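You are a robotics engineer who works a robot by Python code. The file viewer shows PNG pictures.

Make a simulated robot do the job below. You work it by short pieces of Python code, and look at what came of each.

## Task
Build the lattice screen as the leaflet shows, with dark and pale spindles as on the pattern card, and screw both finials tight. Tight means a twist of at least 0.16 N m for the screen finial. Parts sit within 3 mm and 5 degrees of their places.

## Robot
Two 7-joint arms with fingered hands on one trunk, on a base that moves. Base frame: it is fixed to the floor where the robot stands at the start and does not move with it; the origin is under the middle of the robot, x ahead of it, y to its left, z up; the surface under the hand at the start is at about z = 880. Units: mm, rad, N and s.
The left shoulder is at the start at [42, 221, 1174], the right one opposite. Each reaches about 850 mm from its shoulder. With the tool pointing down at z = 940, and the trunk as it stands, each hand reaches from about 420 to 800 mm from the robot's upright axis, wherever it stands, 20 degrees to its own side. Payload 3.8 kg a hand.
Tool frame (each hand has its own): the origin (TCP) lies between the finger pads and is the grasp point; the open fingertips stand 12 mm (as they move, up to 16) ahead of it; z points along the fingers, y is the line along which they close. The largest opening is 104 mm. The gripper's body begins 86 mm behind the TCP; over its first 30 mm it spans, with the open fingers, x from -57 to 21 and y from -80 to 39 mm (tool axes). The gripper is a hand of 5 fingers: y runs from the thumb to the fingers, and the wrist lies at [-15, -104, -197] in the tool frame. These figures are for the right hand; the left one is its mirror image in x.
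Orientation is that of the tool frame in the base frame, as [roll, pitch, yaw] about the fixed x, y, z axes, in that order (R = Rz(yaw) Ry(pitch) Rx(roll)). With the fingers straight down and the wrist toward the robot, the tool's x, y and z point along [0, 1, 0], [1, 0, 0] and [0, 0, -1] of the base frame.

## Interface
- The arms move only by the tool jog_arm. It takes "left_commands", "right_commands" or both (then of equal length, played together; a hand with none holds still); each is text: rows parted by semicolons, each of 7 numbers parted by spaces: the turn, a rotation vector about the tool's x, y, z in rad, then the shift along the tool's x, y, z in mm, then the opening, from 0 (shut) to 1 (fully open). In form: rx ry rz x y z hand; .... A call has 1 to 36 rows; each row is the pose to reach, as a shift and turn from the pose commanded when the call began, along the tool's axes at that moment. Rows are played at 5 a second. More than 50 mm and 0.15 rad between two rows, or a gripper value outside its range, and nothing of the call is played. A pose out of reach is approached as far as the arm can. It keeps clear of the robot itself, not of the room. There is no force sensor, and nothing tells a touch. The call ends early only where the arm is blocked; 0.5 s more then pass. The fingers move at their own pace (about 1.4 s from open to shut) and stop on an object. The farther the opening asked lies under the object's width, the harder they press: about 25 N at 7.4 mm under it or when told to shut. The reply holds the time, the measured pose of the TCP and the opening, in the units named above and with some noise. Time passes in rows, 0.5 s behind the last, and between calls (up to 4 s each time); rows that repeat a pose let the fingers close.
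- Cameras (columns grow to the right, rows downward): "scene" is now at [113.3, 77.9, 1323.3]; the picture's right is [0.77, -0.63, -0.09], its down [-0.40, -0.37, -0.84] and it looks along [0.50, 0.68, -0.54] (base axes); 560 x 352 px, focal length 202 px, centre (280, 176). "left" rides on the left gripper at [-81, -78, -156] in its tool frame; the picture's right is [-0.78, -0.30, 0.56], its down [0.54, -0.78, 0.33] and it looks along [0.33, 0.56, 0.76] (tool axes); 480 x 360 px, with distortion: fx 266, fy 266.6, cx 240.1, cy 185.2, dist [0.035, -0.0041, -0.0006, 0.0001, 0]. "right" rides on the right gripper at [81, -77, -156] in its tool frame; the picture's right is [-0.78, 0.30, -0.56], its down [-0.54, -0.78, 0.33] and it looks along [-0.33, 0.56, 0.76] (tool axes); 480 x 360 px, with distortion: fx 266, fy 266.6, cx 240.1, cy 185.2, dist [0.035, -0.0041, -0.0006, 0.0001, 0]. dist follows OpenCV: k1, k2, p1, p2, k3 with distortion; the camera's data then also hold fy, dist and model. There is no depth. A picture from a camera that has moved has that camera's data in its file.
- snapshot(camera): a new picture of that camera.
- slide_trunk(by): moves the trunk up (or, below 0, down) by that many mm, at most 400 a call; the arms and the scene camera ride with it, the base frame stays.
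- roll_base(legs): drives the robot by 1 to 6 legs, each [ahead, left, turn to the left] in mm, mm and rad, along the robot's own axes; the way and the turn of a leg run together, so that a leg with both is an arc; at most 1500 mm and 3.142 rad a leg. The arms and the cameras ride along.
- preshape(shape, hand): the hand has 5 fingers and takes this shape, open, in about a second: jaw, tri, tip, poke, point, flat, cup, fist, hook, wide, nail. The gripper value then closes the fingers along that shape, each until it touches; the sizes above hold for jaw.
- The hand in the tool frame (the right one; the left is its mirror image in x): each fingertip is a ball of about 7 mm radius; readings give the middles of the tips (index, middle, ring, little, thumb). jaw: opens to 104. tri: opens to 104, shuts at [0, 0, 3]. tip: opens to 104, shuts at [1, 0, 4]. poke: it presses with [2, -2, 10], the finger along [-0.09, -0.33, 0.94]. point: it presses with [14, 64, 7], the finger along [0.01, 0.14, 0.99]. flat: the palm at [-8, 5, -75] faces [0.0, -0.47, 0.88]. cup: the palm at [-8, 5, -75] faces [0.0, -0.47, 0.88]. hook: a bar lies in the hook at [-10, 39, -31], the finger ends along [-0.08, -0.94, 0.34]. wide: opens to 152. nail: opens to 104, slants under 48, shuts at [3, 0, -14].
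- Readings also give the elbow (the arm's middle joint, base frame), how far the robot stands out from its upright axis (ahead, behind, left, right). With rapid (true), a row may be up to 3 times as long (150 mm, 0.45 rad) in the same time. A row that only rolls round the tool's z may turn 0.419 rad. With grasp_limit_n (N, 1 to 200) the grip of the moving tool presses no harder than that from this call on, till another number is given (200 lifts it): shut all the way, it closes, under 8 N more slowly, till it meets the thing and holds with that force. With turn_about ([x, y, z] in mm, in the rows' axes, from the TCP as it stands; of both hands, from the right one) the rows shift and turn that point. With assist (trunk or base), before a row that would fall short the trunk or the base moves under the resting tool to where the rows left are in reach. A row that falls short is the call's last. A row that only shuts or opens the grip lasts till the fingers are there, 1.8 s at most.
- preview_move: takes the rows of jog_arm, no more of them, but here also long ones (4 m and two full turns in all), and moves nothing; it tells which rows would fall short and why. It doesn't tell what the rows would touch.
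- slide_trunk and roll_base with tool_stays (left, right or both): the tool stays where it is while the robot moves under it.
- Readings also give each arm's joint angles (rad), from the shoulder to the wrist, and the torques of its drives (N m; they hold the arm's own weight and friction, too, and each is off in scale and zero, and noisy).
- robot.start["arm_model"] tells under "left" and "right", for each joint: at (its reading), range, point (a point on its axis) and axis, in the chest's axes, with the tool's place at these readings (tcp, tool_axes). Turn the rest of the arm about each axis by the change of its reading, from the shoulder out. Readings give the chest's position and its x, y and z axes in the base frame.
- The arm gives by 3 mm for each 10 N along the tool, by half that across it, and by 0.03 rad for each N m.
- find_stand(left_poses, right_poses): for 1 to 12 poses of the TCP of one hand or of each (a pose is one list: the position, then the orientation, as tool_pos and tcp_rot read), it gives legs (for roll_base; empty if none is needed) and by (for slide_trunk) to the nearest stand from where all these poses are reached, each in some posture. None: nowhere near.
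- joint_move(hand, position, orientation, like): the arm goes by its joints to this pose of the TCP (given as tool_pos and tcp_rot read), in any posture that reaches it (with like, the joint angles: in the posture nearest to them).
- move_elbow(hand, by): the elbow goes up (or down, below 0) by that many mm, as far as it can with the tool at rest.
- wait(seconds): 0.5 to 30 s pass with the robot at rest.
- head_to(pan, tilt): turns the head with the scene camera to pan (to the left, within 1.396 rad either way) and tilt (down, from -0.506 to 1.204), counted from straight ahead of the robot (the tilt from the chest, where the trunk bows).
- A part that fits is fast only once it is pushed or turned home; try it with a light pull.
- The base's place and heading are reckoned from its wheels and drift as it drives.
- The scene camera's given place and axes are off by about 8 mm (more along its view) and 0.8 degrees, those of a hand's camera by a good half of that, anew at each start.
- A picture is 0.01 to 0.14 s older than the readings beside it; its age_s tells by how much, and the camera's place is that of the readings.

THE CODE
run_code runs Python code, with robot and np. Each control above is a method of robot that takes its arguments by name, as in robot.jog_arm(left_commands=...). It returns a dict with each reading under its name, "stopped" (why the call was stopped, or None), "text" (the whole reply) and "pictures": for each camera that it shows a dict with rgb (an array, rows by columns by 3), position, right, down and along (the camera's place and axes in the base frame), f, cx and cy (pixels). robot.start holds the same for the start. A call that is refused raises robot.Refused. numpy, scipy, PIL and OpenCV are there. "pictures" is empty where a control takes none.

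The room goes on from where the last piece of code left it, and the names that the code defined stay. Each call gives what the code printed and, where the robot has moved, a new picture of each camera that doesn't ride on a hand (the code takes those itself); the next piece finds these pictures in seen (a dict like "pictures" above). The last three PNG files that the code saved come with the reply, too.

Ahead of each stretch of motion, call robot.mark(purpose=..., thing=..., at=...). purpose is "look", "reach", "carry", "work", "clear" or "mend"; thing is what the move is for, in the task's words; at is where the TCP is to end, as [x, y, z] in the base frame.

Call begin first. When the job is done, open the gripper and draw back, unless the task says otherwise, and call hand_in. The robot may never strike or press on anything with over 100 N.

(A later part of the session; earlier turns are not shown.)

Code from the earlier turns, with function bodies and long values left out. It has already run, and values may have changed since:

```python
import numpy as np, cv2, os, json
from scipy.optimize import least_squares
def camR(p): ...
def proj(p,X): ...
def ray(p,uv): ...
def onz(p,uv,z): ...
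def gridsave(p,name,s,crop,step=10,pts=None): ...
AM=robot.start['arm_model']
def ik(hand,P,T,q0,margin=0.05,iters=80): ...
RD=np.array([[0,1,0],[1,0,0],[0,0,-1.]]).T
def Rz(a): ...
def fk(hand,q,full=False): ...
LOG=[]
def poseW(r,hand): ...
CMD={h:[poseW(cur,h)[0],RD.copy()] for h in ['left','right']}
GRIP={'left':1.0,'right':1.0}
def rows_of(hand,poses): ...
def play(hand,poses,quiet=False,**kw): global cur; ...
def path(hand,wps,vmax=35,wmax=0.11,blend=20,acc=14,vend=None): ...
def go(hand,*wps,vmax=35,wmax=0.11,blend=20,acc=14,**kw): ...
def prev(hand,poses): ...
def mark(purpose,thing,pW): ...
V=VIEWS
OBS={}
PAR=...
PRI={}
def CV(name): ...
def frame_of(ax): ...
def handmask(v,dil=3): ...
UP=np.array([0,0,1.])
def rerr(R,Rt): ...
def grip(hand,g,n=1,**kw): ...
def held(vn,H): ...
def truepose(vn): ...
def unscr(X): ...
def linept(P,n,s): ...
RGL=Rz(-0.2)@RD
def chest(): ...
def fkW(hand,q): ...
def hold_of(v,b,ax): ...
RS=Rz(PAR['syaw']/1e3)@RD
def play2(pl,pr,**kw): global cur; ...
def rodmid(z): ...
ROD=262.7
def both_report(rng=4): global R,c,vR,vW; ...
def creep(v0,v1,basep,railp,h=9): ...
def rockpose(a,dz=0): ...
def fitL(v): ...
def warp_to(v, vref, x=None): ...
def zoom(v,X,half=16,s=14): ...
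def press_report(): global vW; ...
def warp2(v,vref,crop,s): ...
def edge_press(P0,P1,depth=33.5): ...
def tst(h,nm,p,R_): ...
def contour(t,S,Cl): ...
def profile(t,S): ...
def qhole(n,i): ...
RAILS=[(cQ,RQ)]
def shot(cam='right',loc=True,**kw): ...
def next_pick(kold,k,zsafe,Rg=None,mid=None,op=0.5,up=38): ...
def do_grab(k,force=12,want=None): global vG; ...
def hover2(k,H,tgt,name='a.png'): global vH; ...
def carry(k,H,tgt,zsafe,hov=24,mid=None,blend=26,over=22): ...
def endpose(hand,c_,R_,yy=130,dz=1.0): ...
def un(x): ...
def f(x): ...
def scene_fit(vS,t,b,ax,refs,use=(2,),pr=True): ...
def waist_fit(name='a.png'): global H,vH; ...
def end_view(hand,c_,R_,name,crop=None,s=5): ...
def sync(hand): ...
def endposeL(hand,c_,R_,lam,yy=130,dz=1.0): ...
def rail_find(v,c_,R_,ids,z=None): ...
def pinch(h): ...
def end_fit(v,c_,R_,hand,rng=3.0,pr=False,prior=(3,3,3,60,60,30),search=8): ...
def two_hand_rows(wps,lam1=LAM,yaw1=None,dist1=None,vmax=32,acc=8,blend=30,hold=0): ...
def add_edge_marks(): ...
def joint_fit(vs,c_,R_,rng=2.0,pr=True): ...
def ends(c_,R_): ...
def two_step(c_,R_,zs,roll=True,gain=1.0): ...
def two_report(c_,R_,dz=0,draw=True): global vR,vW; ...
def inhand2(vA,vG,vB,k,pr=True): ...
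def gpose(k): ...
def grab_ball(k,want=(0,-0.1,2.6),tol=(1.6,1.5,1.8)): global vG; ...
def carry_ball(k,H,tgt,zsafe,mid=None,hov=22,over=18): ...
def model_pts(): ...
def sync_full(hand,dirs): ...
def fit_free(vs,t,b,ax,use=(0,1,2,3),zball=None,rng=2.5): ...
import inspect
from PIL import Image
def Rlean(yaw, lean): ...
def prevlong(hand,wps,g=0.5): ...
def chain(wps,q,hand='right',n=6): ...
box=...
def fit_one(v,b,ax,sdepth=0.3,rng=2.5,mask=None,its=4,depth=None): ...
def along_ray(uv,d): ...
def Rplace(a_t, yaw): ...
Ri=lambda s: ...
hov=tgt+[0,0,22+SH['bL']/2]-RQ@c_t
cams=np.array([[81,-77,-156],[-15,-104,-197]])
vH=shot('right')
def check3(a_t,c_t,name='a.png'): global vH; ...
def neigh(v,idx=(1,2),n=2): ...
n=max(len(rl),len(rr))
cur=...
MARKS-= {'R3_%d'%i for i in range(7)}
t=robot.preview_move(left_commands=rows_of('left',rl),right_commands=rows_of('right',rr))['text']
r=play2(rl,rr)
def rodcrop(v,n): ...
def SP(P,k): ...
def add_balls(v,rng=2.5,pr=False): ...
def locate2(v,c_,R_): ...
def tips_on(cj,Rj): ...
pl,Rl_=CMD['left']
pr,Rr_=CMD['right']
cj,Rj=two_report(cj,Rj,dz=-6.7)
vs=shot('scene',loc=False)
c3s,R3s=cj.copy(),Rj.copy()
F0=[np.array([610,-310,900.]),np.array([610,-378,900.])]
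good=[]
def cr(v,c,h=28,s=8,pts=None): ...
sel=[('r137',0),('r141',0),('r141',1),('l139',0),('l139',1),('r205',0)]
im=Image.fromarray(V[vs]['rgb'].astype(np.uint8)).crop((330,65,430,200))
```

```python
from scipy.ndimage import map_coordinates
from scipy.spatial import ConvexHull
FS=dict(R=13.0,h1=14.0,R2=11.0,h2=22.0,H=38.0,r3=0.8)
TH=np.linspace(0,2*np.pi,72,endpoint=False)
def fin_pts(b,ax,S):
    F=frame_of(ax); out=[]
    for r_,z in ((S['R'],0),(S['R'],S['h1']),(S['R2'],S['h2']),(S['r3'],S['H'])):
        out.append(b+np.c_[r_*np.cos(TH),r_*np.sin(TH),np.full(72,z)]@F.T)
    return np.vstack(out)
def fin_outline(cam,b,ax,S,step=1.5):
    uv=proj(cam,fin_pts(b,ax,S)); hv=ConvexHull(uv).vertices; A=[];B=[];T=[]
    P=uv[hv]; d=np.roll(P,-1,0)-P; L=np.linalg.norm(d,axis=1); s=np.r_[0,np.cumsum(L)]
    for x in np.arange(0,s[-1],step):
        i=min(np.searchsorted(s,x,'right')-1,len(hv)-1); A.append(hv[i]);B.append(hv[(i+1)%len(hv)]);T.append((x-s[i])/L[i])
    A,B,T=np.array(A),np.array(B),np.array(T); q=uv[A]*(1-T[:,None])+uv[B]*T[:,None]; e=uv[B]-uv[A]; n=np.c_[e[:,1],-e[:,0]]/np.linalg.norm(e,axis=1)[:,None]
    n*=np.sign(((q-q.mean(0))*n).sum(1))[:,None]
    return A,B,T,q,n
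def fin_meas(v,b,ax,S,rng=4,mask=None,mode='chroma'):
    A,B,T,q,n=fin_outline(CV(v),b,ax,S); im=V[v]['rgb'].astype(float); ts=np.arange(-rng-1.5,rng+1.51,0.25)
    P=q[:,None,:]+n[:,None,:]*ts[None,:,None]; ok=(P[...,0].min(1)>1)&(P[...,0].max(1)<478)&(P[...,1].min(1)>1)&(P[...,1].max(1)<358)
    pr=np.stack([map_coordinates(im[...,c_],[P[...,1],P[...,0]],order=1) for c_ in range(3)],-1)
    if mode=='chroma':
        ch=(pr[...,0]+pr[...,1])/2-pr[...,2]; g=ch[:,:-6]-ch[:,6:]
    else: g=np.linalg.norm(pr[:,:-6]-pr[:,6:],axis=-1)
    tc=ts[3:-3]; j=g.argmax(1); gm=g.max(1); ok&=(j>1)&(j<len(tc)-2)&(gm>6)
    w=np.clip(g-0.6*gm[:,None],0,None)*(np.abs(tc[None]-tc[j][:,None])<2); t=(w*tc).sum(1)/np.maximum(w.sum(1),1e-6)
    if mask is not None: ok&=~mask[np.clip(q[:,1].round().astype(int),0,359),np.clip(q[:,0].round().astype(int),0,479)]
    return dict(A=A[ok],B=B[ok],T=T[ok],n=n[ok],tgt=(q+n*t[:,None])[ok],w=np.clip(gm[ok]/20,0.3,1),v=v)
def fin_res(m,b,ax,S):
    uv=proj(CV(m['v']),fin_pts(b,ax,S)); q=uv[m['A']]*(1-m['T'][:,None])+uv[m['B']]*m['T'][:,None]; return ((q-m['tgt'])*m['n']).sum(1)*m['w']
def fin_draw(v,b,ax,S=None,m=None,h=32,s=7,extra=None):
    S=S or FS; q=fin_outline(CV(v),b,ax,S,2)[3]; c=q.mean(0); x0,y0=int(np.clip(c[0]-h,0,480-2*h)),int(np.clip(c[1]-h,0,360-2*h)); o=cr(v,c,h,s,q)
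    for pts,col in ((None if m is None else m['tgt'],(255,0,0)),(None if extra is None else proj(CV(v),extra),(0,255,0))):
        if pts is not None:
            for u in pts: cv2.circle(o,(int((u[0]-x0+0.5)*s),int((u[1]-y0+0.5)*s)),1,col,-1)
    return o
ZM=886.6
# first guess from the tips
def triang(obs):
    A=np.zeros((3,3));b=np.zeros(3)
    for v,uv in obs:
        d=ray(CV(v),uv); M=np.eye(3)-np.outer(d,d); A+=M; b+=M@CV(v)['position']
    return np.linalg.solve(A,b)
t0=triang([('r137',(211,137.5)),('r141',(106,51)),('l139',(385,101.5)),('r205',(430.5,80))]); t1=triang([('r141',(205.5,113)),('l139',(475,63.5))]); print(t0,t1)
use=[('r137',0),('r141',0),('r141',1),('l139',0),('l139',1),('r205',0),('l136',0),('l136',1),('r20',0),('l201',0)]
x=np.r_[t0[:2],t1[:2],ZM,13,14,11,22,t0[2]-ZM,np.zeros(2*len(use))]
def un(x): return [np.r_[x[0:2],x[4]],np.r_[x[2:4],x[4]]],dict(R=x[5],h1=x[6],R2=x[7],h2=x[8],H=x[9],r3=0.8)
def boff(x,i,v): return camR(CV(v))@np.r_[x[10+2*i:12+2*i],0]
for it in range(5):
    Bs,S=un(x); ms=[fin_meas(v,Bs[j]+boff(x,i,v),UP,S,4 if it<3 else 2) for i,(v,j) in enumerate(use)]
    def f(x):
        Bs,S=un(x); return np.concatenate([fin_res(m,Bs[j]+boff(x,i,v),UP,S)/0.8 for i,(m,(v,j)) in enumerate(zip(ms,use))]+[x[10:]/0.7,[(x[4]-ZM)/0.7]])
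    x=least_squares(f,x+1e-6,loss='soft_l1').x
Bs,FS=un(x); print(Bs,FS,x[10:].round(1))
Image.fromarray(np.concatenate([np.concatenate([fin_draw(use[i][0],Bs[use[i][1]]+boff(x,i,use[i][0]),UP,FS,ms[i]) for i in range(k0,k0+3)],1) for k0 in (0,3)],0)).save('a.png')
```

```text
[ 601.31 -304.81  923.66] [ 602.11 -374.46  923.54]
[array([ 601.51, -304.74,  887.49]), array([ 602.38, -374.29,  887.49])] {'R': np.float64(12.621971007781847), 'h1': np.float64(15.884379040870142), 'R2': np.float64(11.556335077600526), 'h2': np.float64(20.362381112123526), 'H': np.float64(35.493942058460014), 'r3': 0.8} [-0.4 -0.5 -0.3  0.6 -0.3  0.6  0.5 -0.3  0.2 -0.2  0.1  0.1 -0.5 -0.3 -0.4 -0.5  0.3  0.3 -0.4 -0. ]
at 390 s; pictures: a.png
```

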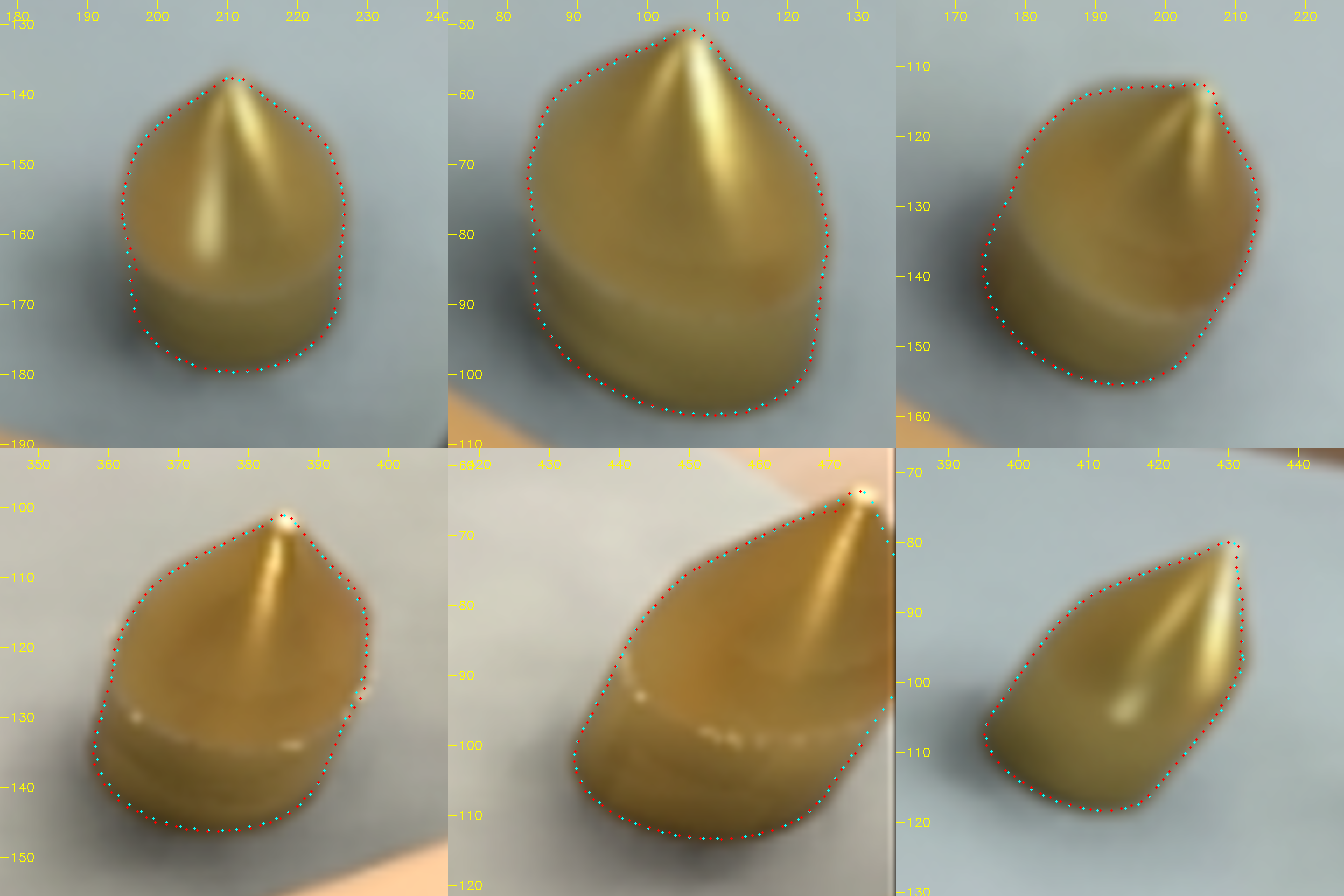

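```python
FIN=[b_.copy() for b_ in Bs]
c,C=chest(); print('chest',c,C.round(3).tolist(),cur['chest position'])
for h in ('left','right'):
    q=np.array(cur[h+'_joint angles']); P_=fkW(h,q)[2]; print(h,q,P_.round().tolist())
    p_,T_,pts,axs=fk(h,q,True); print(' j7 axis in tool',axs[6]@T_,'point',(pts[6]-p_)@T_, 'j6',axs[5]@T_,(pts[5]-p_)@T_)
print({k_:v_ for k_,v_ in cur.items() if k_ not in('text','pictures') and 'left' not in k_ and 'right' not in k_})
def yawrange(h,X,dchest=(0,0,0),q0=None,step=0.15):
    c,C=chest(); c=c+dchest; res={}
    qs=np.array(cur[h+'_joint angles']) if q0 is None else q0
    for sgn in (1,-1):
        q=qs.copy()
        for y in np.arange(0,3.3,step)*sgn:
            q,ep,er,mg=ik(h,C.T@(X-c),C.T@(Rz(y)@RD),q,iters=60 if y==0 else 30)
            res[round(y,2)]=(ep<1.5 and er<0.01,q.copy(),mg)
    ok=sorted(y for y in res if res[y][0]); return ok,res
XR=linept(PAR,'DR',262); XL=linept(PAR,'DL',262)
for h,X,nm in (('right',XR,'R'),('right',XL,'L'),('left',XL,'L'),('left',XR,'R')):
    for dc in ((0,0,0),(0,0,100),(60,0,100),(60,0,200)):
        ok,res=yawrange(h,X,dc); print(h,nm,dc,(ok[0],ok[-1],len(ok)) if ok else None)
```

```text
chest [  -7.01    0.18 1201.4 ] [[0.996, -0.001, 0.09], [0.001, 1.0, 0.0], [-0.09, 0.0, 0.996]] [-136.1, 434.9, 1201.4]
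left [ 1.71  0.79 -1.29  1.48  1.5  -1.03  0.86] [[32.0, 152.0, 1198.0], [32.0, 221.0, 1198.0], [94.0, 284.0, 1201.0], [256.0, 410.0, 1217.0], [352.0, 369.0, 1249.0], [516.0, 235.0, 1318.0], [551.0, 211.0, 1282.0]]
 j7 axis in tool [ 0.  -0.6 -0.8] point [  14.93  -71.34 -153.35] j6 [-0.65 -0.61  0.46] [  15.01 -104.45 -197.3 ]
right [ 1.7   0.83 -1.28  1.5  -1.66  1.03 -2.26] [[33.0, -152.0, 1198.0], [33.0, -221.0, 1198.0], [92.0, -286.0, 1200.0], [251.0, -417.0, 1214.0], [347.0, -377.0, 1247.0], [512.0, -244.0, 1317.0], [547.0, -222.0, 1281.0]]
 j7 axis in tool [-0.   0.6  0.8] point [ -15.07  -71.4  -153.41] j6 [ 0.63 -0.62  0.47] [ -15.07 -104.47 -197.32]
{'stopped': None, 'clock': 389.7, 'robot x, y, heading': [-135.1, 436.2, 0.272], 'stands out': [671.0, 359.0, 483.0, 491.0], 'chest position': [-136.1, 434.9, 1201.4], 'chest axes': [[0.9593, 0.2676, -0.0901], [-0.2687, 0.9632, 0.0001], [0.0868, 0.0242, 0.9959]], 'head pan, tilt': [0.0, 0.618]}
right R (0, 0, 0) (np.float64(-1.35), np.float64(0.45), 13)
right R (0, 0, 100) (np.float64(-1.65), np.float64(0.45), 15)
right R (60, 0, 100) (np.float64(-1.8), np.float64(0.6), 17)
right R (60, 0, 200) (np.float64(-2.1), np.float64(0.6), 19)
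right L (0, 0, 0) (np.float64(0.0), np.float64(0.6), 5)
right L (0, 0, 100) (np.float64(-0.15), np.float64(0.6), 6)
right L (60, 0, 100) (np.float64(-0.6), np.float64(0.75), 10)
right L (60, 0, 200) (np.float64(-0.6), np.float64(0.9), 11)
left L (0, 0, 0) (np.float64(-1.35), np.float64(1.35), 19)
left L (0, 0, 100) (np.float64(-1.65), np.float64(1.65), 23)
left L (60, 0, 100) (np.float64(-2.25), np.float64(1.8), 28)
left L (60, 0, 200) (np.float64(-2.4), np.float64(1.95), 30)
left R (0, 0, 0) (np.float64(-0.9), np.float64(0.0), 7)
left R (0, 0, 100) (np.float64(-1.2), np.float64(0.3), 11)
left R (60, 0, 100) (np.float64(-1.65), np.float64(0.6), 16)
left R (60, 0, 200) (np.float64(-1.8), np.float64(0.6), 17)
at 390 s; pictures: none, as the robot has not moved
```

```python
qR=np.array(cur['right_joint angles']); qRf=qR+[0,0,0,0,np.pi,0,np.pi]; qRf[5]*=-1; print(qRf, np.array(AM['left']['range']).tolist())
def span(ok):
    return (float(ok[0]),float(ok[-1])) if ok else None
for dc in ((0,0,0),(0,0,100),(0,0,180),(0,128,100),(0,256,100),(40,128,100),(40,128,180),(0,190,180)):
    print(dc,[ (nm,span(yawrange('right',X,dc,q0=q_)[0])) for X,nm in ((XR,'R'),(XL,'L')) for q_ in (qR,qRf)])
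print(robot.start['text'][:1500])
# table edge from the scene picture
cam=CV(vs)
for uv in ((200,277),(400,277),(550,277)): print(onz(cam,np.array(uv,float),882))
```

```text
[ 1.7   0.83 -1.28  1.5   1.48 -1.03  0.88] [[-1.15192, 2.96706], [-0.40143, 2.56563], [-2.56563, 2.56563], [0.03491, 2.51327], [-2.86234, 2.86234], [-2.00713, 2.00713], [-3.00197, 3.00197]]
(0, 0, 0) [('R', (-1.35, 0.45)), ('R', (-1.35, 1.5)), ('L', (0.0, 0.6)), ('L', (0.0, 0.9))]
(0, 0, 100) [('R', (-1.65, 0.45)), ('R', (-1.65, 1.65)), ('L', (-0.15, 0.6)), ('L', (-0.15, 1.2))]
(0, 0, 180) [('R', (-1.65, 0.45)), ('R', (-1.65, 1.65)), ('L', (-0.3, 0.6)), ('L', (-0.3, 1.2))]
(0, 128, 100) [('R', (-1.8, 0.3)), ('R', (-1.8, 1.5)), ('L', (-1.05, 0.6)), ('L', (-1.05, 1.5))]
(0, 256, 100) [('R', (-1.95, 0.0)), ('R', (-1.95, 1.05)), ('L', (-1.65, 0.45)), ('L', (-1.65, 1.65))]
(40, 128, 100) [('R', (-1.95, 0.3)), ('R', (-1.95, 1.95)), ('L', (-1.35, 0.75)), ('L', (-1.35, 1.95))]
(40, 128, 180) [('R', (-2.1, 0.3)), ('R', (-2.1, 1.95)), ('L', (-1.35, 0.75)), ('L', (-1.35, 1.95))]
(0, 190, 180) [('R', (-1.95, 0.15)), ('R', (-1.95, 1.35)), ('L', (-1.35, 0.6)), ('L', (-1.35, 1.65))]
clock: 0.0
left_tool_pos: [401.2, 440.9, 1216.2]
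left_tcp_rot: [-3.141, 0.001, 1.57]
left_grip_width: 103.6
left_shape: jaw
left_fingertips: [[-6.0, 58.3, 3.5], [11.4, 58.5, 3.7], [27.6, 60.9, 0.2], [42.8, 56.9, -19.2], [0.2, -58.6, 2.3]]
left_joint angles: [0.546, 1.527, 0.351, 1.85, 1.569, -1.716, 0.267]
left_joint torques: [5.46, 8.58, 7.14, -0.8, -0.17, 0.56, 0.01]
left_elbow: [69.1, 511.7, 1183.2]
right_tool_pos: [425.3, 75.9, 1171.6]
right_tcp_rot: [3.141, 0.0, 1.572]
right_grip_width: 103.7
right_shape: jaw
right_fingertips: [[5.7, 58.8, 3.2], [-11.2, 58.9, 3.8], [-29.0, 59.1, 0.7], [-42.9, 57.2, -18.5], [-0.1, -58.9, 1.9]]
right_joint angles: [1.969, 0.202, -1.26, 1.766, -1.885, 1.857, -1.681]
right_joint torques: [12.8, 2.25, 7.29, -1.34, -0.75, -0.04, -0.14]
right_elbow: [320.7, -250.6, 1262.9]
trunk travel left (down, up): [-250.0, 206.0]
robot x, y, heading: [1.7, -0.7, 0.001]
stands out: [500.0, 316.0, 573.0, 311.0]
chest position: [2.5, 0.1, 1177.6]
chest axes: [[0.9936, 0.0, -0.113], [0.0, 1.0, -0.0001], [0.113, 0.0001, 0.9936]]
head pan, tilt: [0.888, 0.499]
[307.94 175.37 882.  ]
[ 313.63 -254.33  882.  ]
[ 317.9  -576.46  882.  ]
at 390 s; pictures: none, as the robot has not moved
```

```python
c,C=chest(); c2=c+[0,0,100]
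def ik2(p,R,q): return ik('right',C.T@(np.array(p,float)-c2),C.T@R,q)
def fk2(q): p,T,pts,axs=fk('right',q,True); return c2+C@p,C@T,c2+pts@C.T
Rnow=CMD['right'][1]
for ps,pe,yw in (((560,-230,1310),(590,-374,1040),0.5),((540,-260,1310),(590,-374,1040),0.5),((560,-230,1310),(590,-374,1040),1.0)):
    qa=ik2(ps,Rnow,qR)[0]; qb,ep,er,mg=ik2(pe,Rz(yw)@RD,qRf); print(qa.round(2),qb.round(2),ep)
    for s in np.linspace(0,1,9):
        p_,R_,pts=fk2(qa+(qb-qa)*s); Q=p_+np.vstack([box,cams])@R_.T
        print('  ',p_.round(),'max y %.0f max x %.0f min z %.0f'%(Q[:,1].max(),Q[:,0].max(),Q[:,2].min()))
```

```text
[ 1.73  1.13 -1.18  1.65 -1.48  1.17 -2.4 ] [ 1.3   1.12 -1.24  1.34  1.65 -0.93 -0.39] 2.604892696897332e-13
   [ 560. -230. 1310.] max y -205 max x 619 min z 1271
   [ 564. -173. 1360.] max y -155 max x 628 min z 1298
   [ 589. -175. 1425.] max y -152 max x 651 min z 1329
   [ 637. -231. 1462.] max y -174 max x 685 min z 1327
   [ 690. -318. 1438.] max y -240 max x 731 min z 1312
   [ 723. -397. 1352.] max y -291 max x 755 min z 1252
   [ 716. -437. 1228.] max y -331 max x 760 min z 1193
   [ 666. -426. 1111.] max y -332 max x 730 min z 1087
   [ 590. -374. 1040.] max y -324 max x 670 min z 1032
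[ 1.71  1.23 -1.14  1.69 -1.42  1.18 -2.46] [ 1.3   1.12 -1.24  1.34  1.65 -0.93 -0.39] 2.604892696897332e-13
   [ 540. -260. 1310.] max y -235 max x 599 min z 1271
   [ 549. -201. 1363.] max y -182 max x 612 min z 1301
   [ 577. -200. 1429.] max y -178 max x 639 min z 1334
   [ 626. -255. 1466.] max y -197 max x 675 min z 1331
   [ 680. -338. 1443.] max y -260 max x 722 min z 1315
   [ 715. -413. 1355.] max y -305 max x 747 min z 1254
   [ 711. -447. 1231.] max y -340 max x 755 min z 1195
   [ 664. -430. 1113.] max y -337 max x 727 min z 1088
   [ 590. -374. 1040.] max y -324 max x 670 min z 1032
[ 1.73  1.13 -1.18  1.65 -1.48  1.17 -2.4 ] [ 1.28  0.94 -1.09  0.99  1.86 -1.26 -1.09] 8.038873388460929e-14
   [ 560. -230. 1310.] max y -205 max x 619 min z 1271
   [ 575. -175. 1377.] max y -157 max x 637 min z 1317
   [ 612. -193. 1457.] max y -168 max x 673 min z 1360
   [ 669. -276. 1495.] max y -221 max x 720 min z 1355
   [ 725. -386. 1456.] max y -313 max x 767 min z 1328
   [ 750. -471. 1343.] max y -348 max x 786 min z 1254
   [ 729. -494. 1200.] max y -372 max x 784 min z 1160
   [ 668. -452. 1086.] max y -353 max x 737 min z 1057
   [ 590. -374. 1040.] max y -311 max x 671 min z 1032
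at 390 s; pictures: none, as the robot has not moved
```

```python
cam=CV(vs); print('leaflet foot',[onz(cam,np.array(uv,float),882).round() for uv in ((335,160),(416,161))])
pl,Rl_=CMD['left']; pr,Rr_=CMD['right']; RF=Rz(0.3)@RD
GRIP['left']=GRIP['right']=0.42
hovF=FIN[1]+[0,0,13.5+80]
rl=path('left',[(pl+[0,50,30],Rl_),((560,300,1185),Rl_),((480,400,1150),RGL)],vmax=34,acc=10,blend=25)
rr=path('right',[(pr+[0,-50,28],Rr_),((600,-320,1120),RF),(hovF,RF)],vmax=34,acc=10,blend=30)
GRIP['left']=GRIP['right']=0.
n=max(len(rl),len(rr)); t=robot.preview_move(left_commands=rows_of('left',rl+[rl[-1]]*(n-len(rl))),right_commands=rows_of('right',rr+[rr[-1]]*(n-len(rr))))['text']; print(len(rl),len(rr),t[:80]); assert t.startswith('every')
mark('clear','third rail',pr+[0,-50,28]); play2([(pl,Rl_,0.42)],[(pr,Rr_,0.42)])
mark('reach','finial',FIN[1]+[0,0,13.5]); r=play2(rl,rr)
if not r['stopped']:
    cur=robot.preshape(shape='tri',hand='right'); GRIP['right']=1.0; HAND='right'
    v=shot('right'); Image.fromarray(V[v]['rgb'].astype(np.uint8)).resize((960,720)).save('b.png')
    Image.fromarray(np.concatenate([fin_draw(v,FIN[j],UP) for j in (0,1)],1)).save('a.png')
    vs=shot('scene',loc=False); im=Image.fromarray(V[vs]['rgb'].astype(np.uint8)).crop((210,70,360,200)); im.resize((im.width*6,im.height*6),Image.LANCZOS).save('c.png')
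```

```text
leaflet foot [array([ 733., -195.,  882.]), array([ 731., -494.,  882.])]
15 15 right hand would fall short: row 10, 11, 12, 13, 14, 15 (row 10: joint 7 at its 
Traceback (most recent call last):
  File "code217", line 8, in <module>
    n=max(len(rl),len(rr)); t=robot.preview_move(left_commands=rows_of('left',rl+[rl[-1]]*(n-len(rl))),right_commands=rows_of('right',rr+[rr[-1]]*(n-len(rr))))['text']; print(len(rl),len(rr),t[:80]); assert t.startswith('every')
                                                                                                                                                                                                               ~~~~~~~~~~~~^^^^^^^^^
AssertionError
at 390 s; pictures: scene
```

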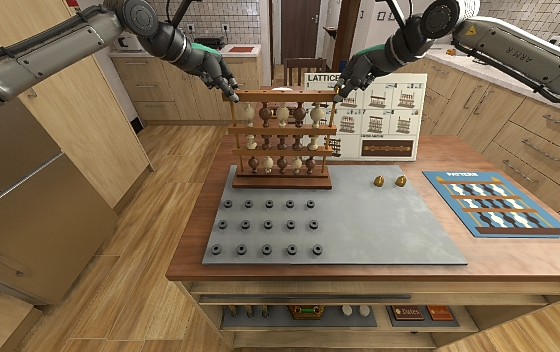

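```python
print(t[:600])
for yw in (0.0,-0.2,-0.4,-0.6):
    RF=Rz(yw)@RD
    print(yw,prevlong('right',[(pr+[0,-50,28],Rr_),((600,-320,1120),RF),(hovF,RF),(FIN[1]+[0,0,13.5],RF)])[:130].split('right fingertips')[0], chain([(pr+[0,-50,28],Rr_),((600,-320,1120),RF),(FIN[1]+[0,0,13.5],RF)],qR)[-1][0].round(2))
```

```text
right hand would fall short: row 10, 11, 12, 13, 14, 15 (row 10: joint 7 at its end (1 is at the shoulder); short by 28.0 mm and 0.035 rad; another posture of the arm reaches the last pose; with assist the robot looks for a place from which the rows are in reach)
left fingertips at the last pose, as now bent (base frame): [[238.0, 951.0, 1145.0], [223.0, 960.0, 1209.0], [220.0, 976.0, 1215.0], [218.0, 987.0, 1219.0], [206.0, 947.0, 1146.0]]
right fingertips at the last pose, as now bent (base frame): [[563.0, 246.0, 977.0], [555.0, 229.0, 1039.0], [562.0, 214.0, 1046.0], [566.0, 203.0, 1051.0]
0.0 every row is in reach
 [ 1.49  1.11 -1.63  1.45 -1.92  0.76 -2.64]
-0.2 every row is in reach
 [ 1.51  1.09 -1.65  1.49 -2.09  0.85 -2.32]
-0.4 every row is in reach
 [ 1.53  1.06 -1.68  1.5  -2.2   0.97 -2.05]
-0.6 every row is in reach
 [ 1.57  1.01 -1.73  1.49 -2.25  1.09 -1.82]
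at 390 s; pictures: scene
```

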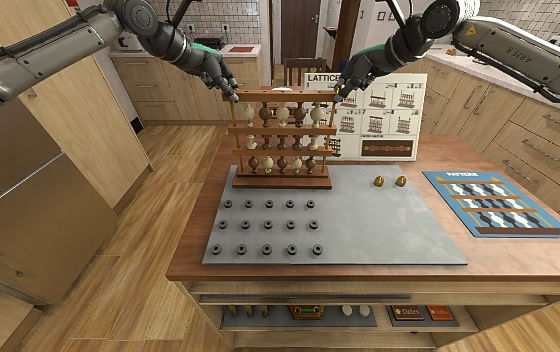

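```python
RF=Rz(-0.15)@RD
GRIP['left']=GRIP['right']=0.42
rl=path('left',[(pl+[0,50,30],Rl_),((560,300,1185),Rl_),((480,400,1150),RGL)],vmax=34,acc=10,blend=25)
rr=path('right',[(pr+[0,-50,28],Rr_),((600,-320,1120),RF),(hovF,RF)],vmax=34,acc=10,blend=30)
GRIP['left']=GRIP['right']=0.
n=max(len(rl),len(rr)); t=robot.preview_move(left_commands=rows_of('left',rl+[rl[-1]]*(n-len(rl))),right_commands=rows_of('right',rr+[rr[-1]]*(n-len(rr))))['text']; print(len(rl),len(rr),t[:80]); assert t.startswith('every')
mark('clear','third rail',pr+[0,-50,28]); play2([(pl,Rl_,0.42)],[(pr,Rr_,0.42)])
mark('reach','finial',FIN[1]+[0,0,13.5]); r=play2(rl,rr)
if not r['stopped']:
    cur=robot.preshape(shape='tri',hand='right'); GRIP['right']=1.0; HAND='right'
    v=shot('right'); Image.fromarray(V[v]['rgb'].astype(np.uint8)).resize((960,720)).save('b.png')
    Image.fromarray(np.concatenate([fin_draw(v,FIN[j],UP) for j in (0,1)],1)).save('a.png')
    vs=shot('scene',loc=False); im=Image.fromarray(V[vs]['rgb'].astype(np.uint8)).crop((210,70,360,200)); im.resize((im.width*6,im.height*6),Image.LANCZOS).save('c.png')
```

```text
15 15 every row is in reach
left fingertips at the last pose, as now bent (base frame)
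t 391.4 left at [ 627.1   116.58 1158.5 ] err [ 0.05  0.16 -1.34] rot [-2.96  2.39  0.55] w 45.5
t 391.4 right at [ 624.95 -129.84 1159.1 ] err [ 0.42 -0.62 -0.74] rot [ 5.02  1.52 -0.66] w 42.7
t 394.9 left at [ 479.95  400.95 1151.8 ] err [-0.05  0.95  1.8 ] rot [-3.01  5.29  1.19] w 45.1
t 394.9 right at [ 601.5  -373.76  980.2 ] err [-0.88  0.53 -0.79] rot [ 3.87 -1.19 -0.8 ] w 42.6
r229 n 3 med 0.04 [-0.28 -0.71  0.42  0.32  0.    0.21] out []
at 408 s; pictures: scene, b.png, a.png, c.png
```

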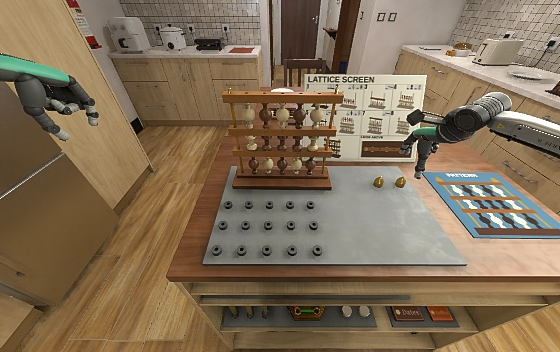

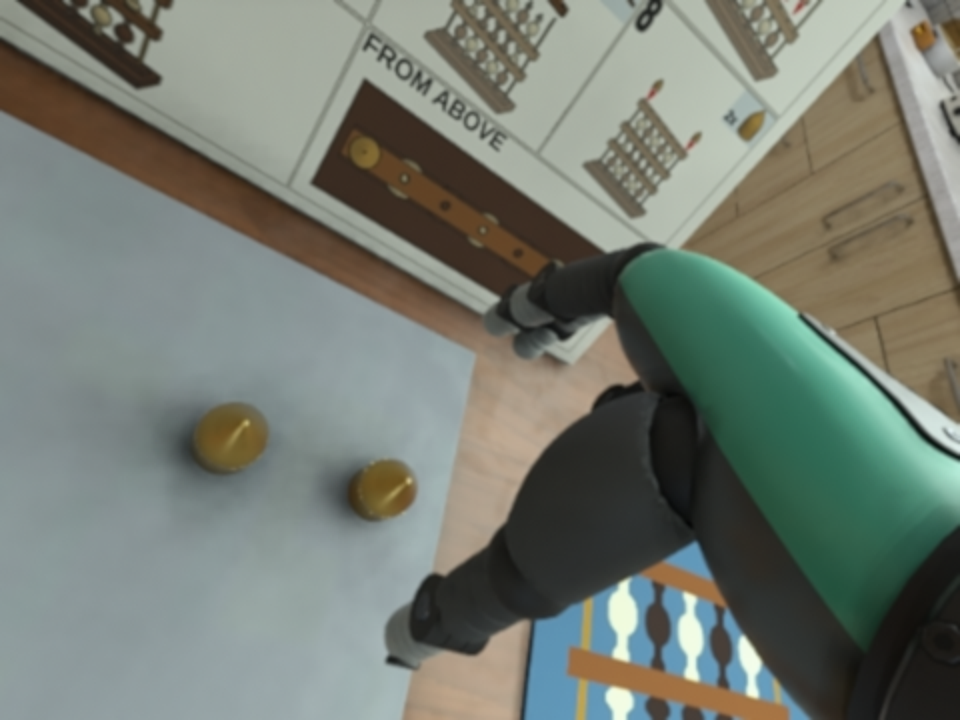

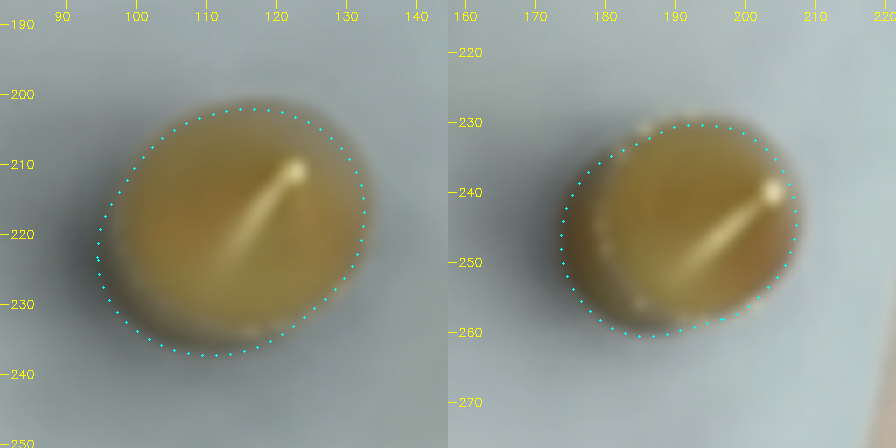

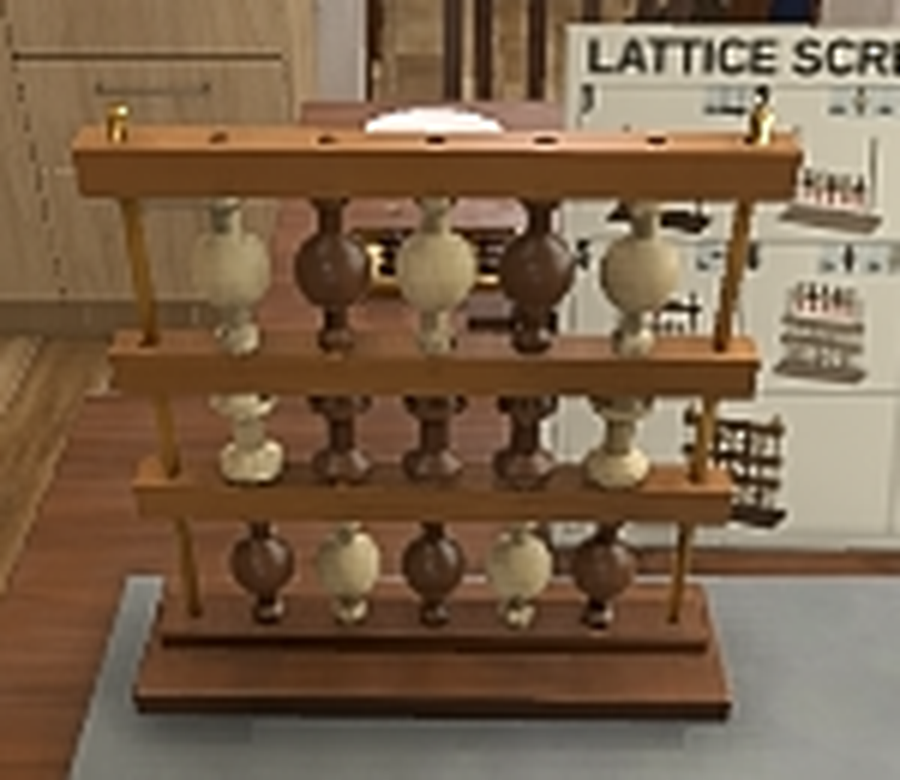

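```python
def fin_fit(v,b,ax=UP,free='xy',rng=3,mask=None,sdepth=0.3,mode='chroma',sax=30,its=4):
    """free 'xy': stands upright at a known height; 'z': upright on a known axis; 'hand': depth along the ray is held"""
    u=b+ax*15-CV(v)['position']; u/=np.linalg.norm(u); F=frame_of(ax)
    def pose(x): a=F@np.array([x[3]/1e3,x[4]/1e3,1]); a/=np.linalg.norm(a); return b+x[:3]+(ax-a)*10,a
    x=np.zeros(5)
    for it in range(its):
        m=fin_meas(v,*pose(x),FS,rng if it<its-2 else 2,mask,mode)
        def f(x):
            pr={'xy':np.r_[x[2]/0.01,x[3:]/0.1],'z':np.r_[x[:2]/0.01,x[3:]/0.1],'hand':np.r_[x[:3]@u/sdepth,x[3:]/sax]}[free]
            return np.r_[fin_res(m,*pose(x),FS)/0.6,pr,x[:3]/10]
        x=least_squares(f,x+1e-6,loss='soft_l1').x
    return (*pose(x),m)
ZM=887.1
for j in (0,1):
    b_,a_,m_=fin_fit(v,np.r_[FIN[j][:2],ZM]); print(j,b_-FIN[j])
p,R=truepose(v); trk=p-CMD['right'][0]; print(trk)
GF=b_+[0,0,14.0]-trk+RF@[0,0.5,0]
rows=path('right',[(GF+[0,0,30],RF,0.40),(GF,RF,0.40)],vmax=20,acc=6); rows=[(p_,R_,0.40) for p_,R_,g_ in rows]
r=play('right',rows)
vA=shot('right'); p,R=truepose(vA); bA,aA,m_=fin_fit(vA,b_,mask=handmask(V[vA])); print(bA,'in tool',(bA-p)@R,'track',p-CMD['right'][0],[cur['right_fingertips'][i] for i in (0,1,4)])
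Image.fromarray(fin_draw(vA,bA,UP,m=m_,h=50,s=8)).save('a.png')
```

```text
0 [ 1.09 -0.34 -0.39]
1 [ 0.71 -0.04 -0.39]
[ 0.57  1.23 -2.62]
t 411.9 right at [ 602.62 -376.46  903.1 ] err [-0.39 -0.82 -0.62] rot err mrad [ 3.57 -3.16  1.2 ] w 41.6
r231 n 2 med 0.04 [-0.12  0.39  0.12 -0.19 -0.   -0.19] out []
[ 603.55 -374.15  887.1 ] in tool [ 1.11 -0.72 15.01] track [ 1.07  0.21 -1.61] [[7.5, 28.2, 4.7], [-8.9, 27.9, 3.6], [-0.2, -29.0, 2.8]]
at 412 s; pictures: scene, a.png
```

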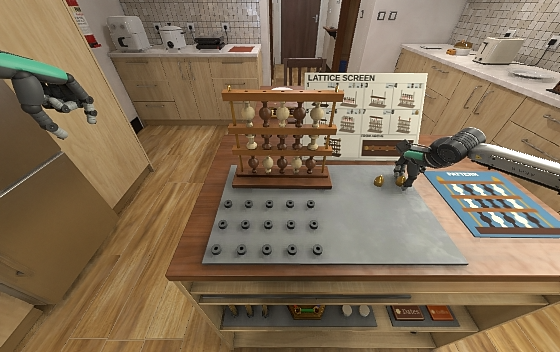

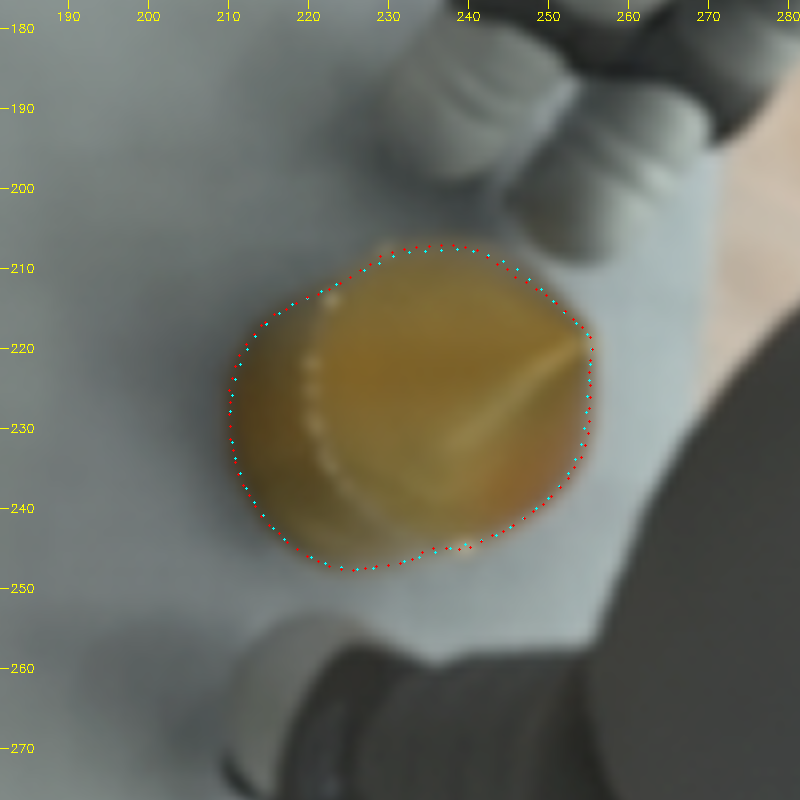

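```python
r=grip('right',0.0,grasp_limit_n=7); tips=np.array(cur['right_fingertips']); print(tips[[0,1,4]])
vG=shot('right',pr=False); p,R=truepose(vG)
def tipmask(v,rad=9.5):
    p,R=truepose(v); m=handmask(V[v]).astype(np.uint8); cam=CV(v)
    for i in (0,1,4):
        X=p+R@V[v]['tips'][i]
        if i==4: cv2.circle(m,tuple(proj(cam,X).round().astype(int).tolist()),int(rad*266/np.linalg.norm(X-cam['position'])),1,-1)
    return m>0
bG,aG,m_=fin_fit(vG,bA,mask=tipmask(vG),rng=5,its=6); print('on mat',bG-bA,'in tool',(bG-p)@R)
b2,a2,m2=fin_fit(vG,bG,UP,'hand',mask=tipmask(vG),sdepth=0.1,sax=100); print('free tilt',b2-bG,a2[:2]*1000)
print('radial',np.linalg.norm(tips[[0,1,4],:2]-((bG-p)@R)[:2],axis=1))
Image.fromarray(fin_draw(vG,bG,UP,m=m_,h=50,s=8)).save('a.png')
```

```text
t 413.4 right at [ 602.25 -376.67  902.9 ] err [-0.76 -1.03 -0.82] rot err mrad [ 3.87 -1.18  1.2 ] w 22.7
[[  8.3  18.    4.5]
 [ -8.9  16.5   2.9]
 [  1.  -19.3   2.7]]
on mat [-0.2   0.21  0.  ] in tool [ 1.66 -0.6  14.78]
free tilt [-0.01  0.32 -0.04] [  0.74 -22.03]
radial [19.75 20.1  18.71]
at 413 s; pictures: scene, a.png
```

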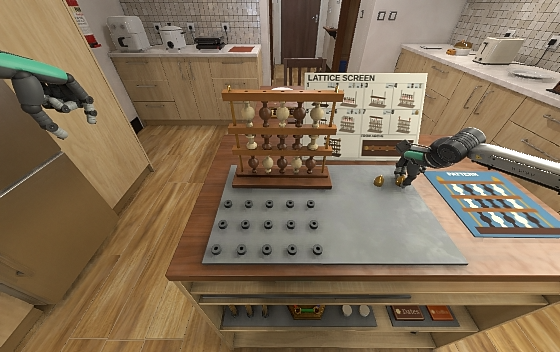

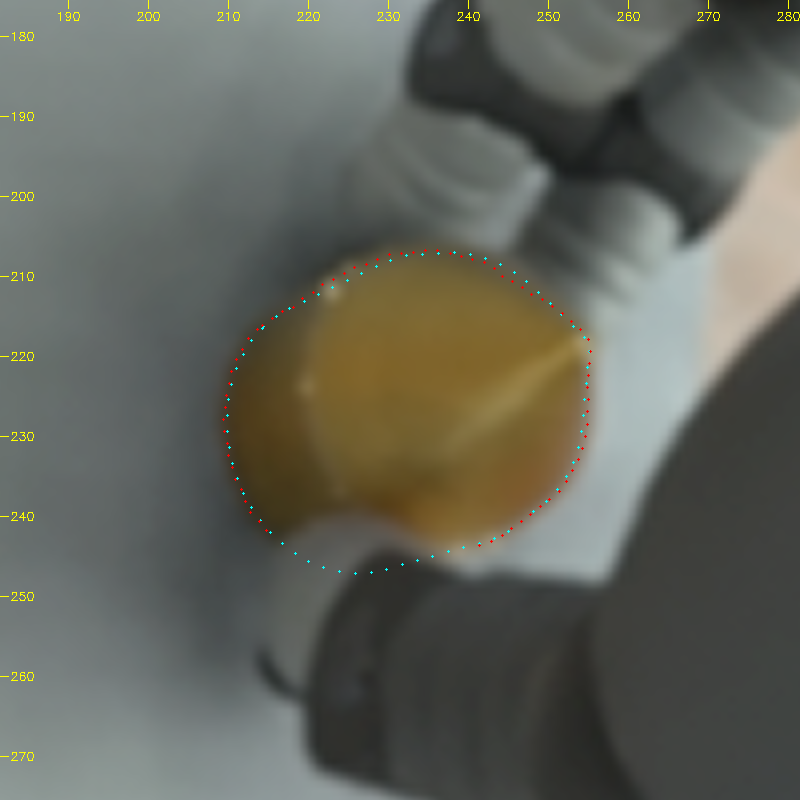

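```python
XR=linept(PAR,'DR',ROD)
p0=CMD['right'][0].copy()
for z in (15,3):
  for y0 in (0.6,0.45,0.3):
    wps=[(p0+[0,0,120],RF),((600,-240,1225),Rz(0.1)@RD),(XR+[0,0,40],Rz(y0)@RD),(XR+[0,0,z],Rz(y0)@RD)]+[(XR+[0,0,z],Rz(y)@RD) for y in np.arange(0,-1.81,-0.15)]
    print(z,y0,prevlong('right',wps,0.0).split('right fingertips')[0][:330])
```

```text
15 0.6 right hand would fall short: row 3, 4, 15, 16, 17 (row 3: joint 7 at its end (1 is at the shoulder); short by 26.0 mm and 0.105 rad; no clear posture reaches the last pose from here; it does with the base 100.0 mm ahead and 0.0 to the left; it does with the tool turned by [0.384, -0.349, 0.0] rad about the base axes; with assist
15 0.45 right hand would fall short: row 15, 16, 17 (row 15: joint 6 at its end (1 is at the shoulder); short by 1.0 mm and 0.07 rad; no clear posture reaches the last pose from here; it does with the base 100.0 mm ahead and 0.0 to the left; it does with the tool turned by [0.384, -0.349, 0.0] rad about the base axes; with assist the ro
15 0.3 right hand would fall short: row 15, 16, 17 (row 15: joint 6 at its end (1 is at the shoulder); short by 1.0 mm and 0.087 rad; no clear posture reaches the last pose from here; it does with the base 100.0 mm ahead and 0.0 to the left; it does with the tool turned by [0.384, -0.349, 0.0] rad about the base axes; with assist the r
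3 0.6 right hand would fall short: row 3, 4, 16, 17 (row 3: joint 7 at its end (1 is at the shoulder); short by 26.0 mm and 0.105 rad; no clear posture reaches the last pose from here; it does with the base 100.0 mm ahead and 0.0 to the left; it does with the tool turned by [0.384, -0.349, 0.0] rad about the base axes; with assist the
3 0.45 right hand would fall short: row 15, 16, 17 (row 15: joint 6 at its end (1 is at the shoulder); short by 1.0 mm and 0.052 rad; no clear posture reaches the last pose from here; it does with the base 100.0 mm ahead and 0.0 to the left; it does with the tool turned by [0.384, -0.349, 0.0] rad about the base axes; with assist the r
3 0.3 right hand would fall short: row 16, 17 (row 16: joint 6 at its end (1 is at the shoulder); short by 3.0 mm and 0.175 rad; no clear posture reaches the last pose from here; it does with the base 100.0 mm ahead and 0.0 to the left; it does with the tool turned by [0.384, -0.349, 0.0] rad about the base axes; with assist the robot
at 413 s; pictures: scene
```

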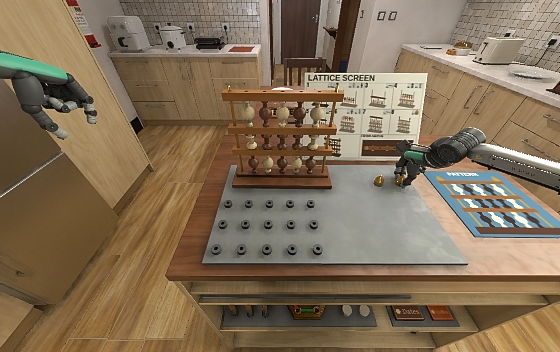

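```python
HF=hold_of(vG,bG,UP)
mark('carry','finial',XR+[0,0,14]); r=go('right',(p0+[0,0,25],RF),vmax=15,acc=8,grasp_limit_n=14)
before={h:poseW(cur,h) for h in ('left','right')}
r=robot.slide_trunk(by=110); cur=r; LOG.append({k_:v_ for k_,v_ in r.items() if k_!='pictures'}); print(r['stopped'],r['clock'],chest()[0],chest()[1][2])
for h in ('left','right'):
    p_,R_=poseW(cur,h); print(h,p_-before[h][0],rerr(R_,before[h][1])*1000,cur[h+'_grip_width'])
    old=CMD[h][0].copy(); sync_full(h,[(0,0,30),(-30,0,10),(0,30 if h=='right' else -30,10),(0,0,0)]); print(CMD[h][0]-old)
```

```text
t 414.7 right at [ 604.27 -375.36  928.5 ] err [ 1.27  0.27 -0.22] rot err mrad [ 3.57 -3.16  1.2 ] w 20.1
None 416.6 [ -28.57   -0.47 1311.8 ] [-0.02  0.    1.  ]
left [  0.22  -0.69 107.4 ] [ 3.12 -4.72  1.03] 45.1
left 60 cmd-measured [-0.62  0.11  0.82] [ 4.45 -2.72  6.27] rms 0.39582377077869546
[ -0.13   0.4  109.62]
right [ -1.31   0.16 107.8 ] [0.3  1.98 0.01] 19.4
right 60 cmd-measured [0.11 0.01 1.96] [-0.6  5.2 -1.4] rms 0.42884139214225686
[  0.07   0.44 109.54]
at 417 s; pictures: scene
```

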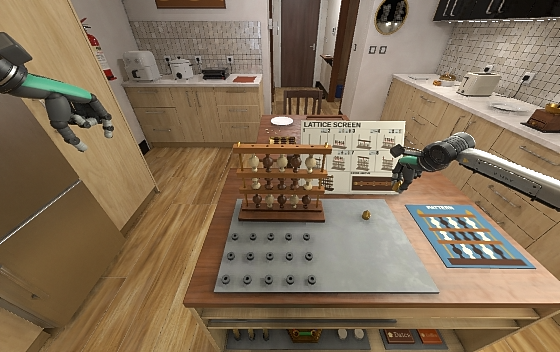

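```python
CMD['right']=[p0+[0,0.2,25+109.8],RF.copy()]; CMD['left']=[np.array([480,400.2,1259.8]),RGL.copy()]
for z in (15,3):
  for y0 in (0.55,0.45):
    wps=[((600,-240,1225),Rz(0.1)@RD),(XR+[0,0,40],Rz(y0)@RD),(XR+[0,0,z],Rz(y0)@RD)]+[(XR+[0,0,z],Rz(y)@RD) for y in np.arange(0,-1.91,-0.1)]
    print(z,y0,prevlong('right',wps,0.0).split('right fingertips')[0][:200])
v=shot('right',pr=False); p,R=truepose(v); b,ax=held(v,HF)
b2,a2,m2=fin_fit(v,b,ax,'hand',mask=tipmask(v),sdepth=0.1,sax=100); print((b-p)@R,ax@R*1000,(b2-p)@R,a2@R*1000,[cur['right_fingertips'][i] for i in (0,1,4)])
Image.fromarray(fin_draw(v,b2,a2,m=m2,h=50,s=8)).save('a.png')
```

```text
15 0.55 right hand would fall short: row 3, 20, 21, 22, 23 (row 3: joint 7 at its end (1 is at the shoulder); short by 25.0 mm and 0.017 rad; no clear posture reaches the last pose from here; it does with the
15 0.45 right hand would fall short: row 20, 21, 22, 23 (row 20: the arm is stretched; short by 2.0 mm and 0.122 rad; no clear posture reaches the last pose from here; it does with the base 100.0 mm ahead and
3 0.55 right hand would fall short: row 3, 20, 21, 22, 23 (row 3: joint 7 at its end (1 is at the shoulder); short by 37.0 mm and 0.017 rad; no clear posture reaches the last pose from here; it does with the
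3 0.45 right hand would fall short: row 20, 21, 22, 23 (row 20: the arm is stretched; short by 2.0 mm and 0.105 rad; no clear posture reaches the last pose from here; it does with the base 100.0 mm ahead and
[ 1.66 -0.61 14.77] [   3.67   -0.03 -999.99] [ 1.28 -1.69 14.83] [  -2.23   51.16 -998.69] [[7.7, 16.6, 4.0], [-9.6, 14.8, 4.2], [-0.6, -17.8, 3.0]]
at 417 s; pictures: scene, a.png
```

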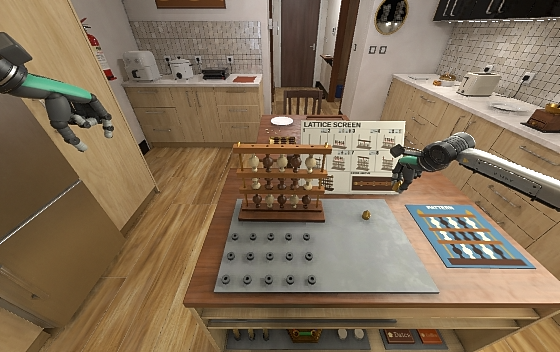

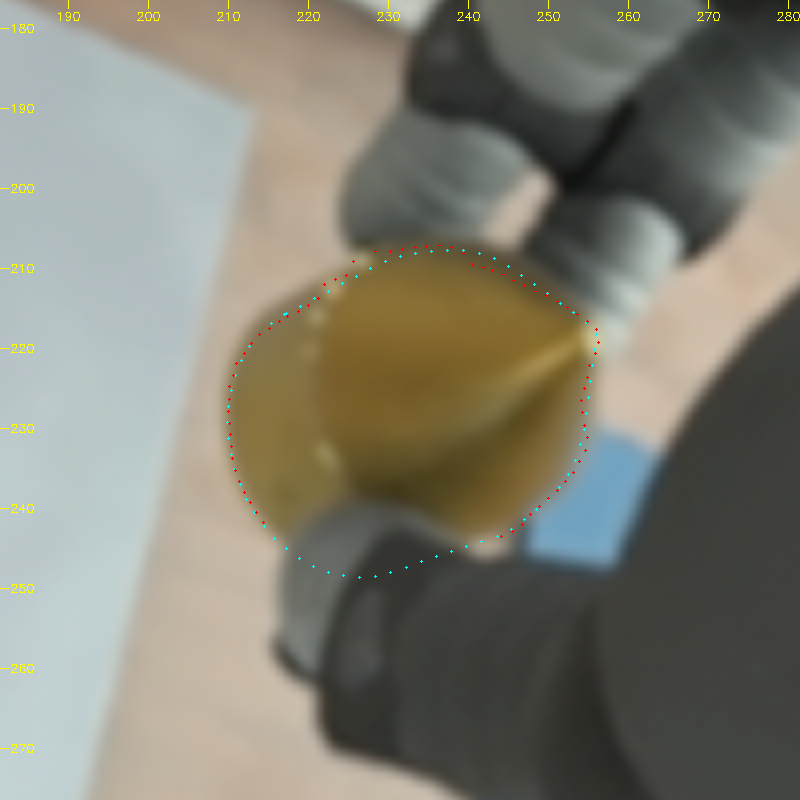

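```python
fin_t=np.array([0.9,-0.9,15.6])
u=unscr(PAR,c3s) if 'unscr' in globals() else None; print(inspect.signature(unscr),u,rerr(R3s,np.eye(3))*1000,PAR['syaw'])
PAR.update(Q3x=float(u[0]),Q3y=float(u[1]),Q3a=float(rerr(R3s,np.eye(3))[2]*1000-PAR['syaw']),Q3z=250.1)
for k_,s_ in (('Q3x',0.5),('Q3y',0.5),('Q3a',4),('Q3z',0.4)): PRI[k_]=(PAR[k_],s_)
MARKS-={'Q2_%d'%i for i in range(7)}; MARKS|={'Q3_%d'%i for i in range(1,6)}
print([qhole(3,i).round(1) for i in (0,6)])
Y0=0.42; RS=Rz(Y0)@RD; hov=XR+[0,0,27]-RS@fin_t
rows=path('right',[((606,-290,1200),Rz(0.0)@RD),(hov+[-2,-25,14],Rz(0.33)@RD),(hov,RS)],vmax=32,acc=9,blend=30)
t=prev('right',rows); print(len(rows),t[:100]); assert t.startswith('every')
r=play('right',rows)
vH=shot('right'); p,R=truepose(vH); print('foot-rod',p+R@fin_t-XR,'lean',-R[:2,2]*1000,[k_ for w_,k_ in OBS if w_==vH])
def ringat(X,r_=3.9,n=16): return np.array([X+r_*np.array([np.cos(t_),np.sin(t_),0]) for t_ in np.linspace(0,2*np.pi,n,endpoint=False)])
Image.fromarray(fin_draw(vH,p+R@fin_t,-R[:,2],h=56,s=8,extra=np.vstack([ringat(XR),ringat(XR-[0,0,12.6],4.5)]))).save('a.png'); Image.fromarray(V[vH]['rgb'].astype(np.uint8)).resize((960,720)).save('b.png')
```

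```text
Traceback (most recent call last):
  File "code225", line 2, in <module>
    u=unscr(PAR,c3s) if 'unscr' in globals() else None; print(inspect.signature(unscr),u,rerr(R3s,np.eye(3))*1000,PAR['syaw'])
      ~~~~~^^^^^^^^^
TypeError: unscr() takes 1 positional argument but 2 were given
at 417 s; pictures: none, as the robot has not moved
```

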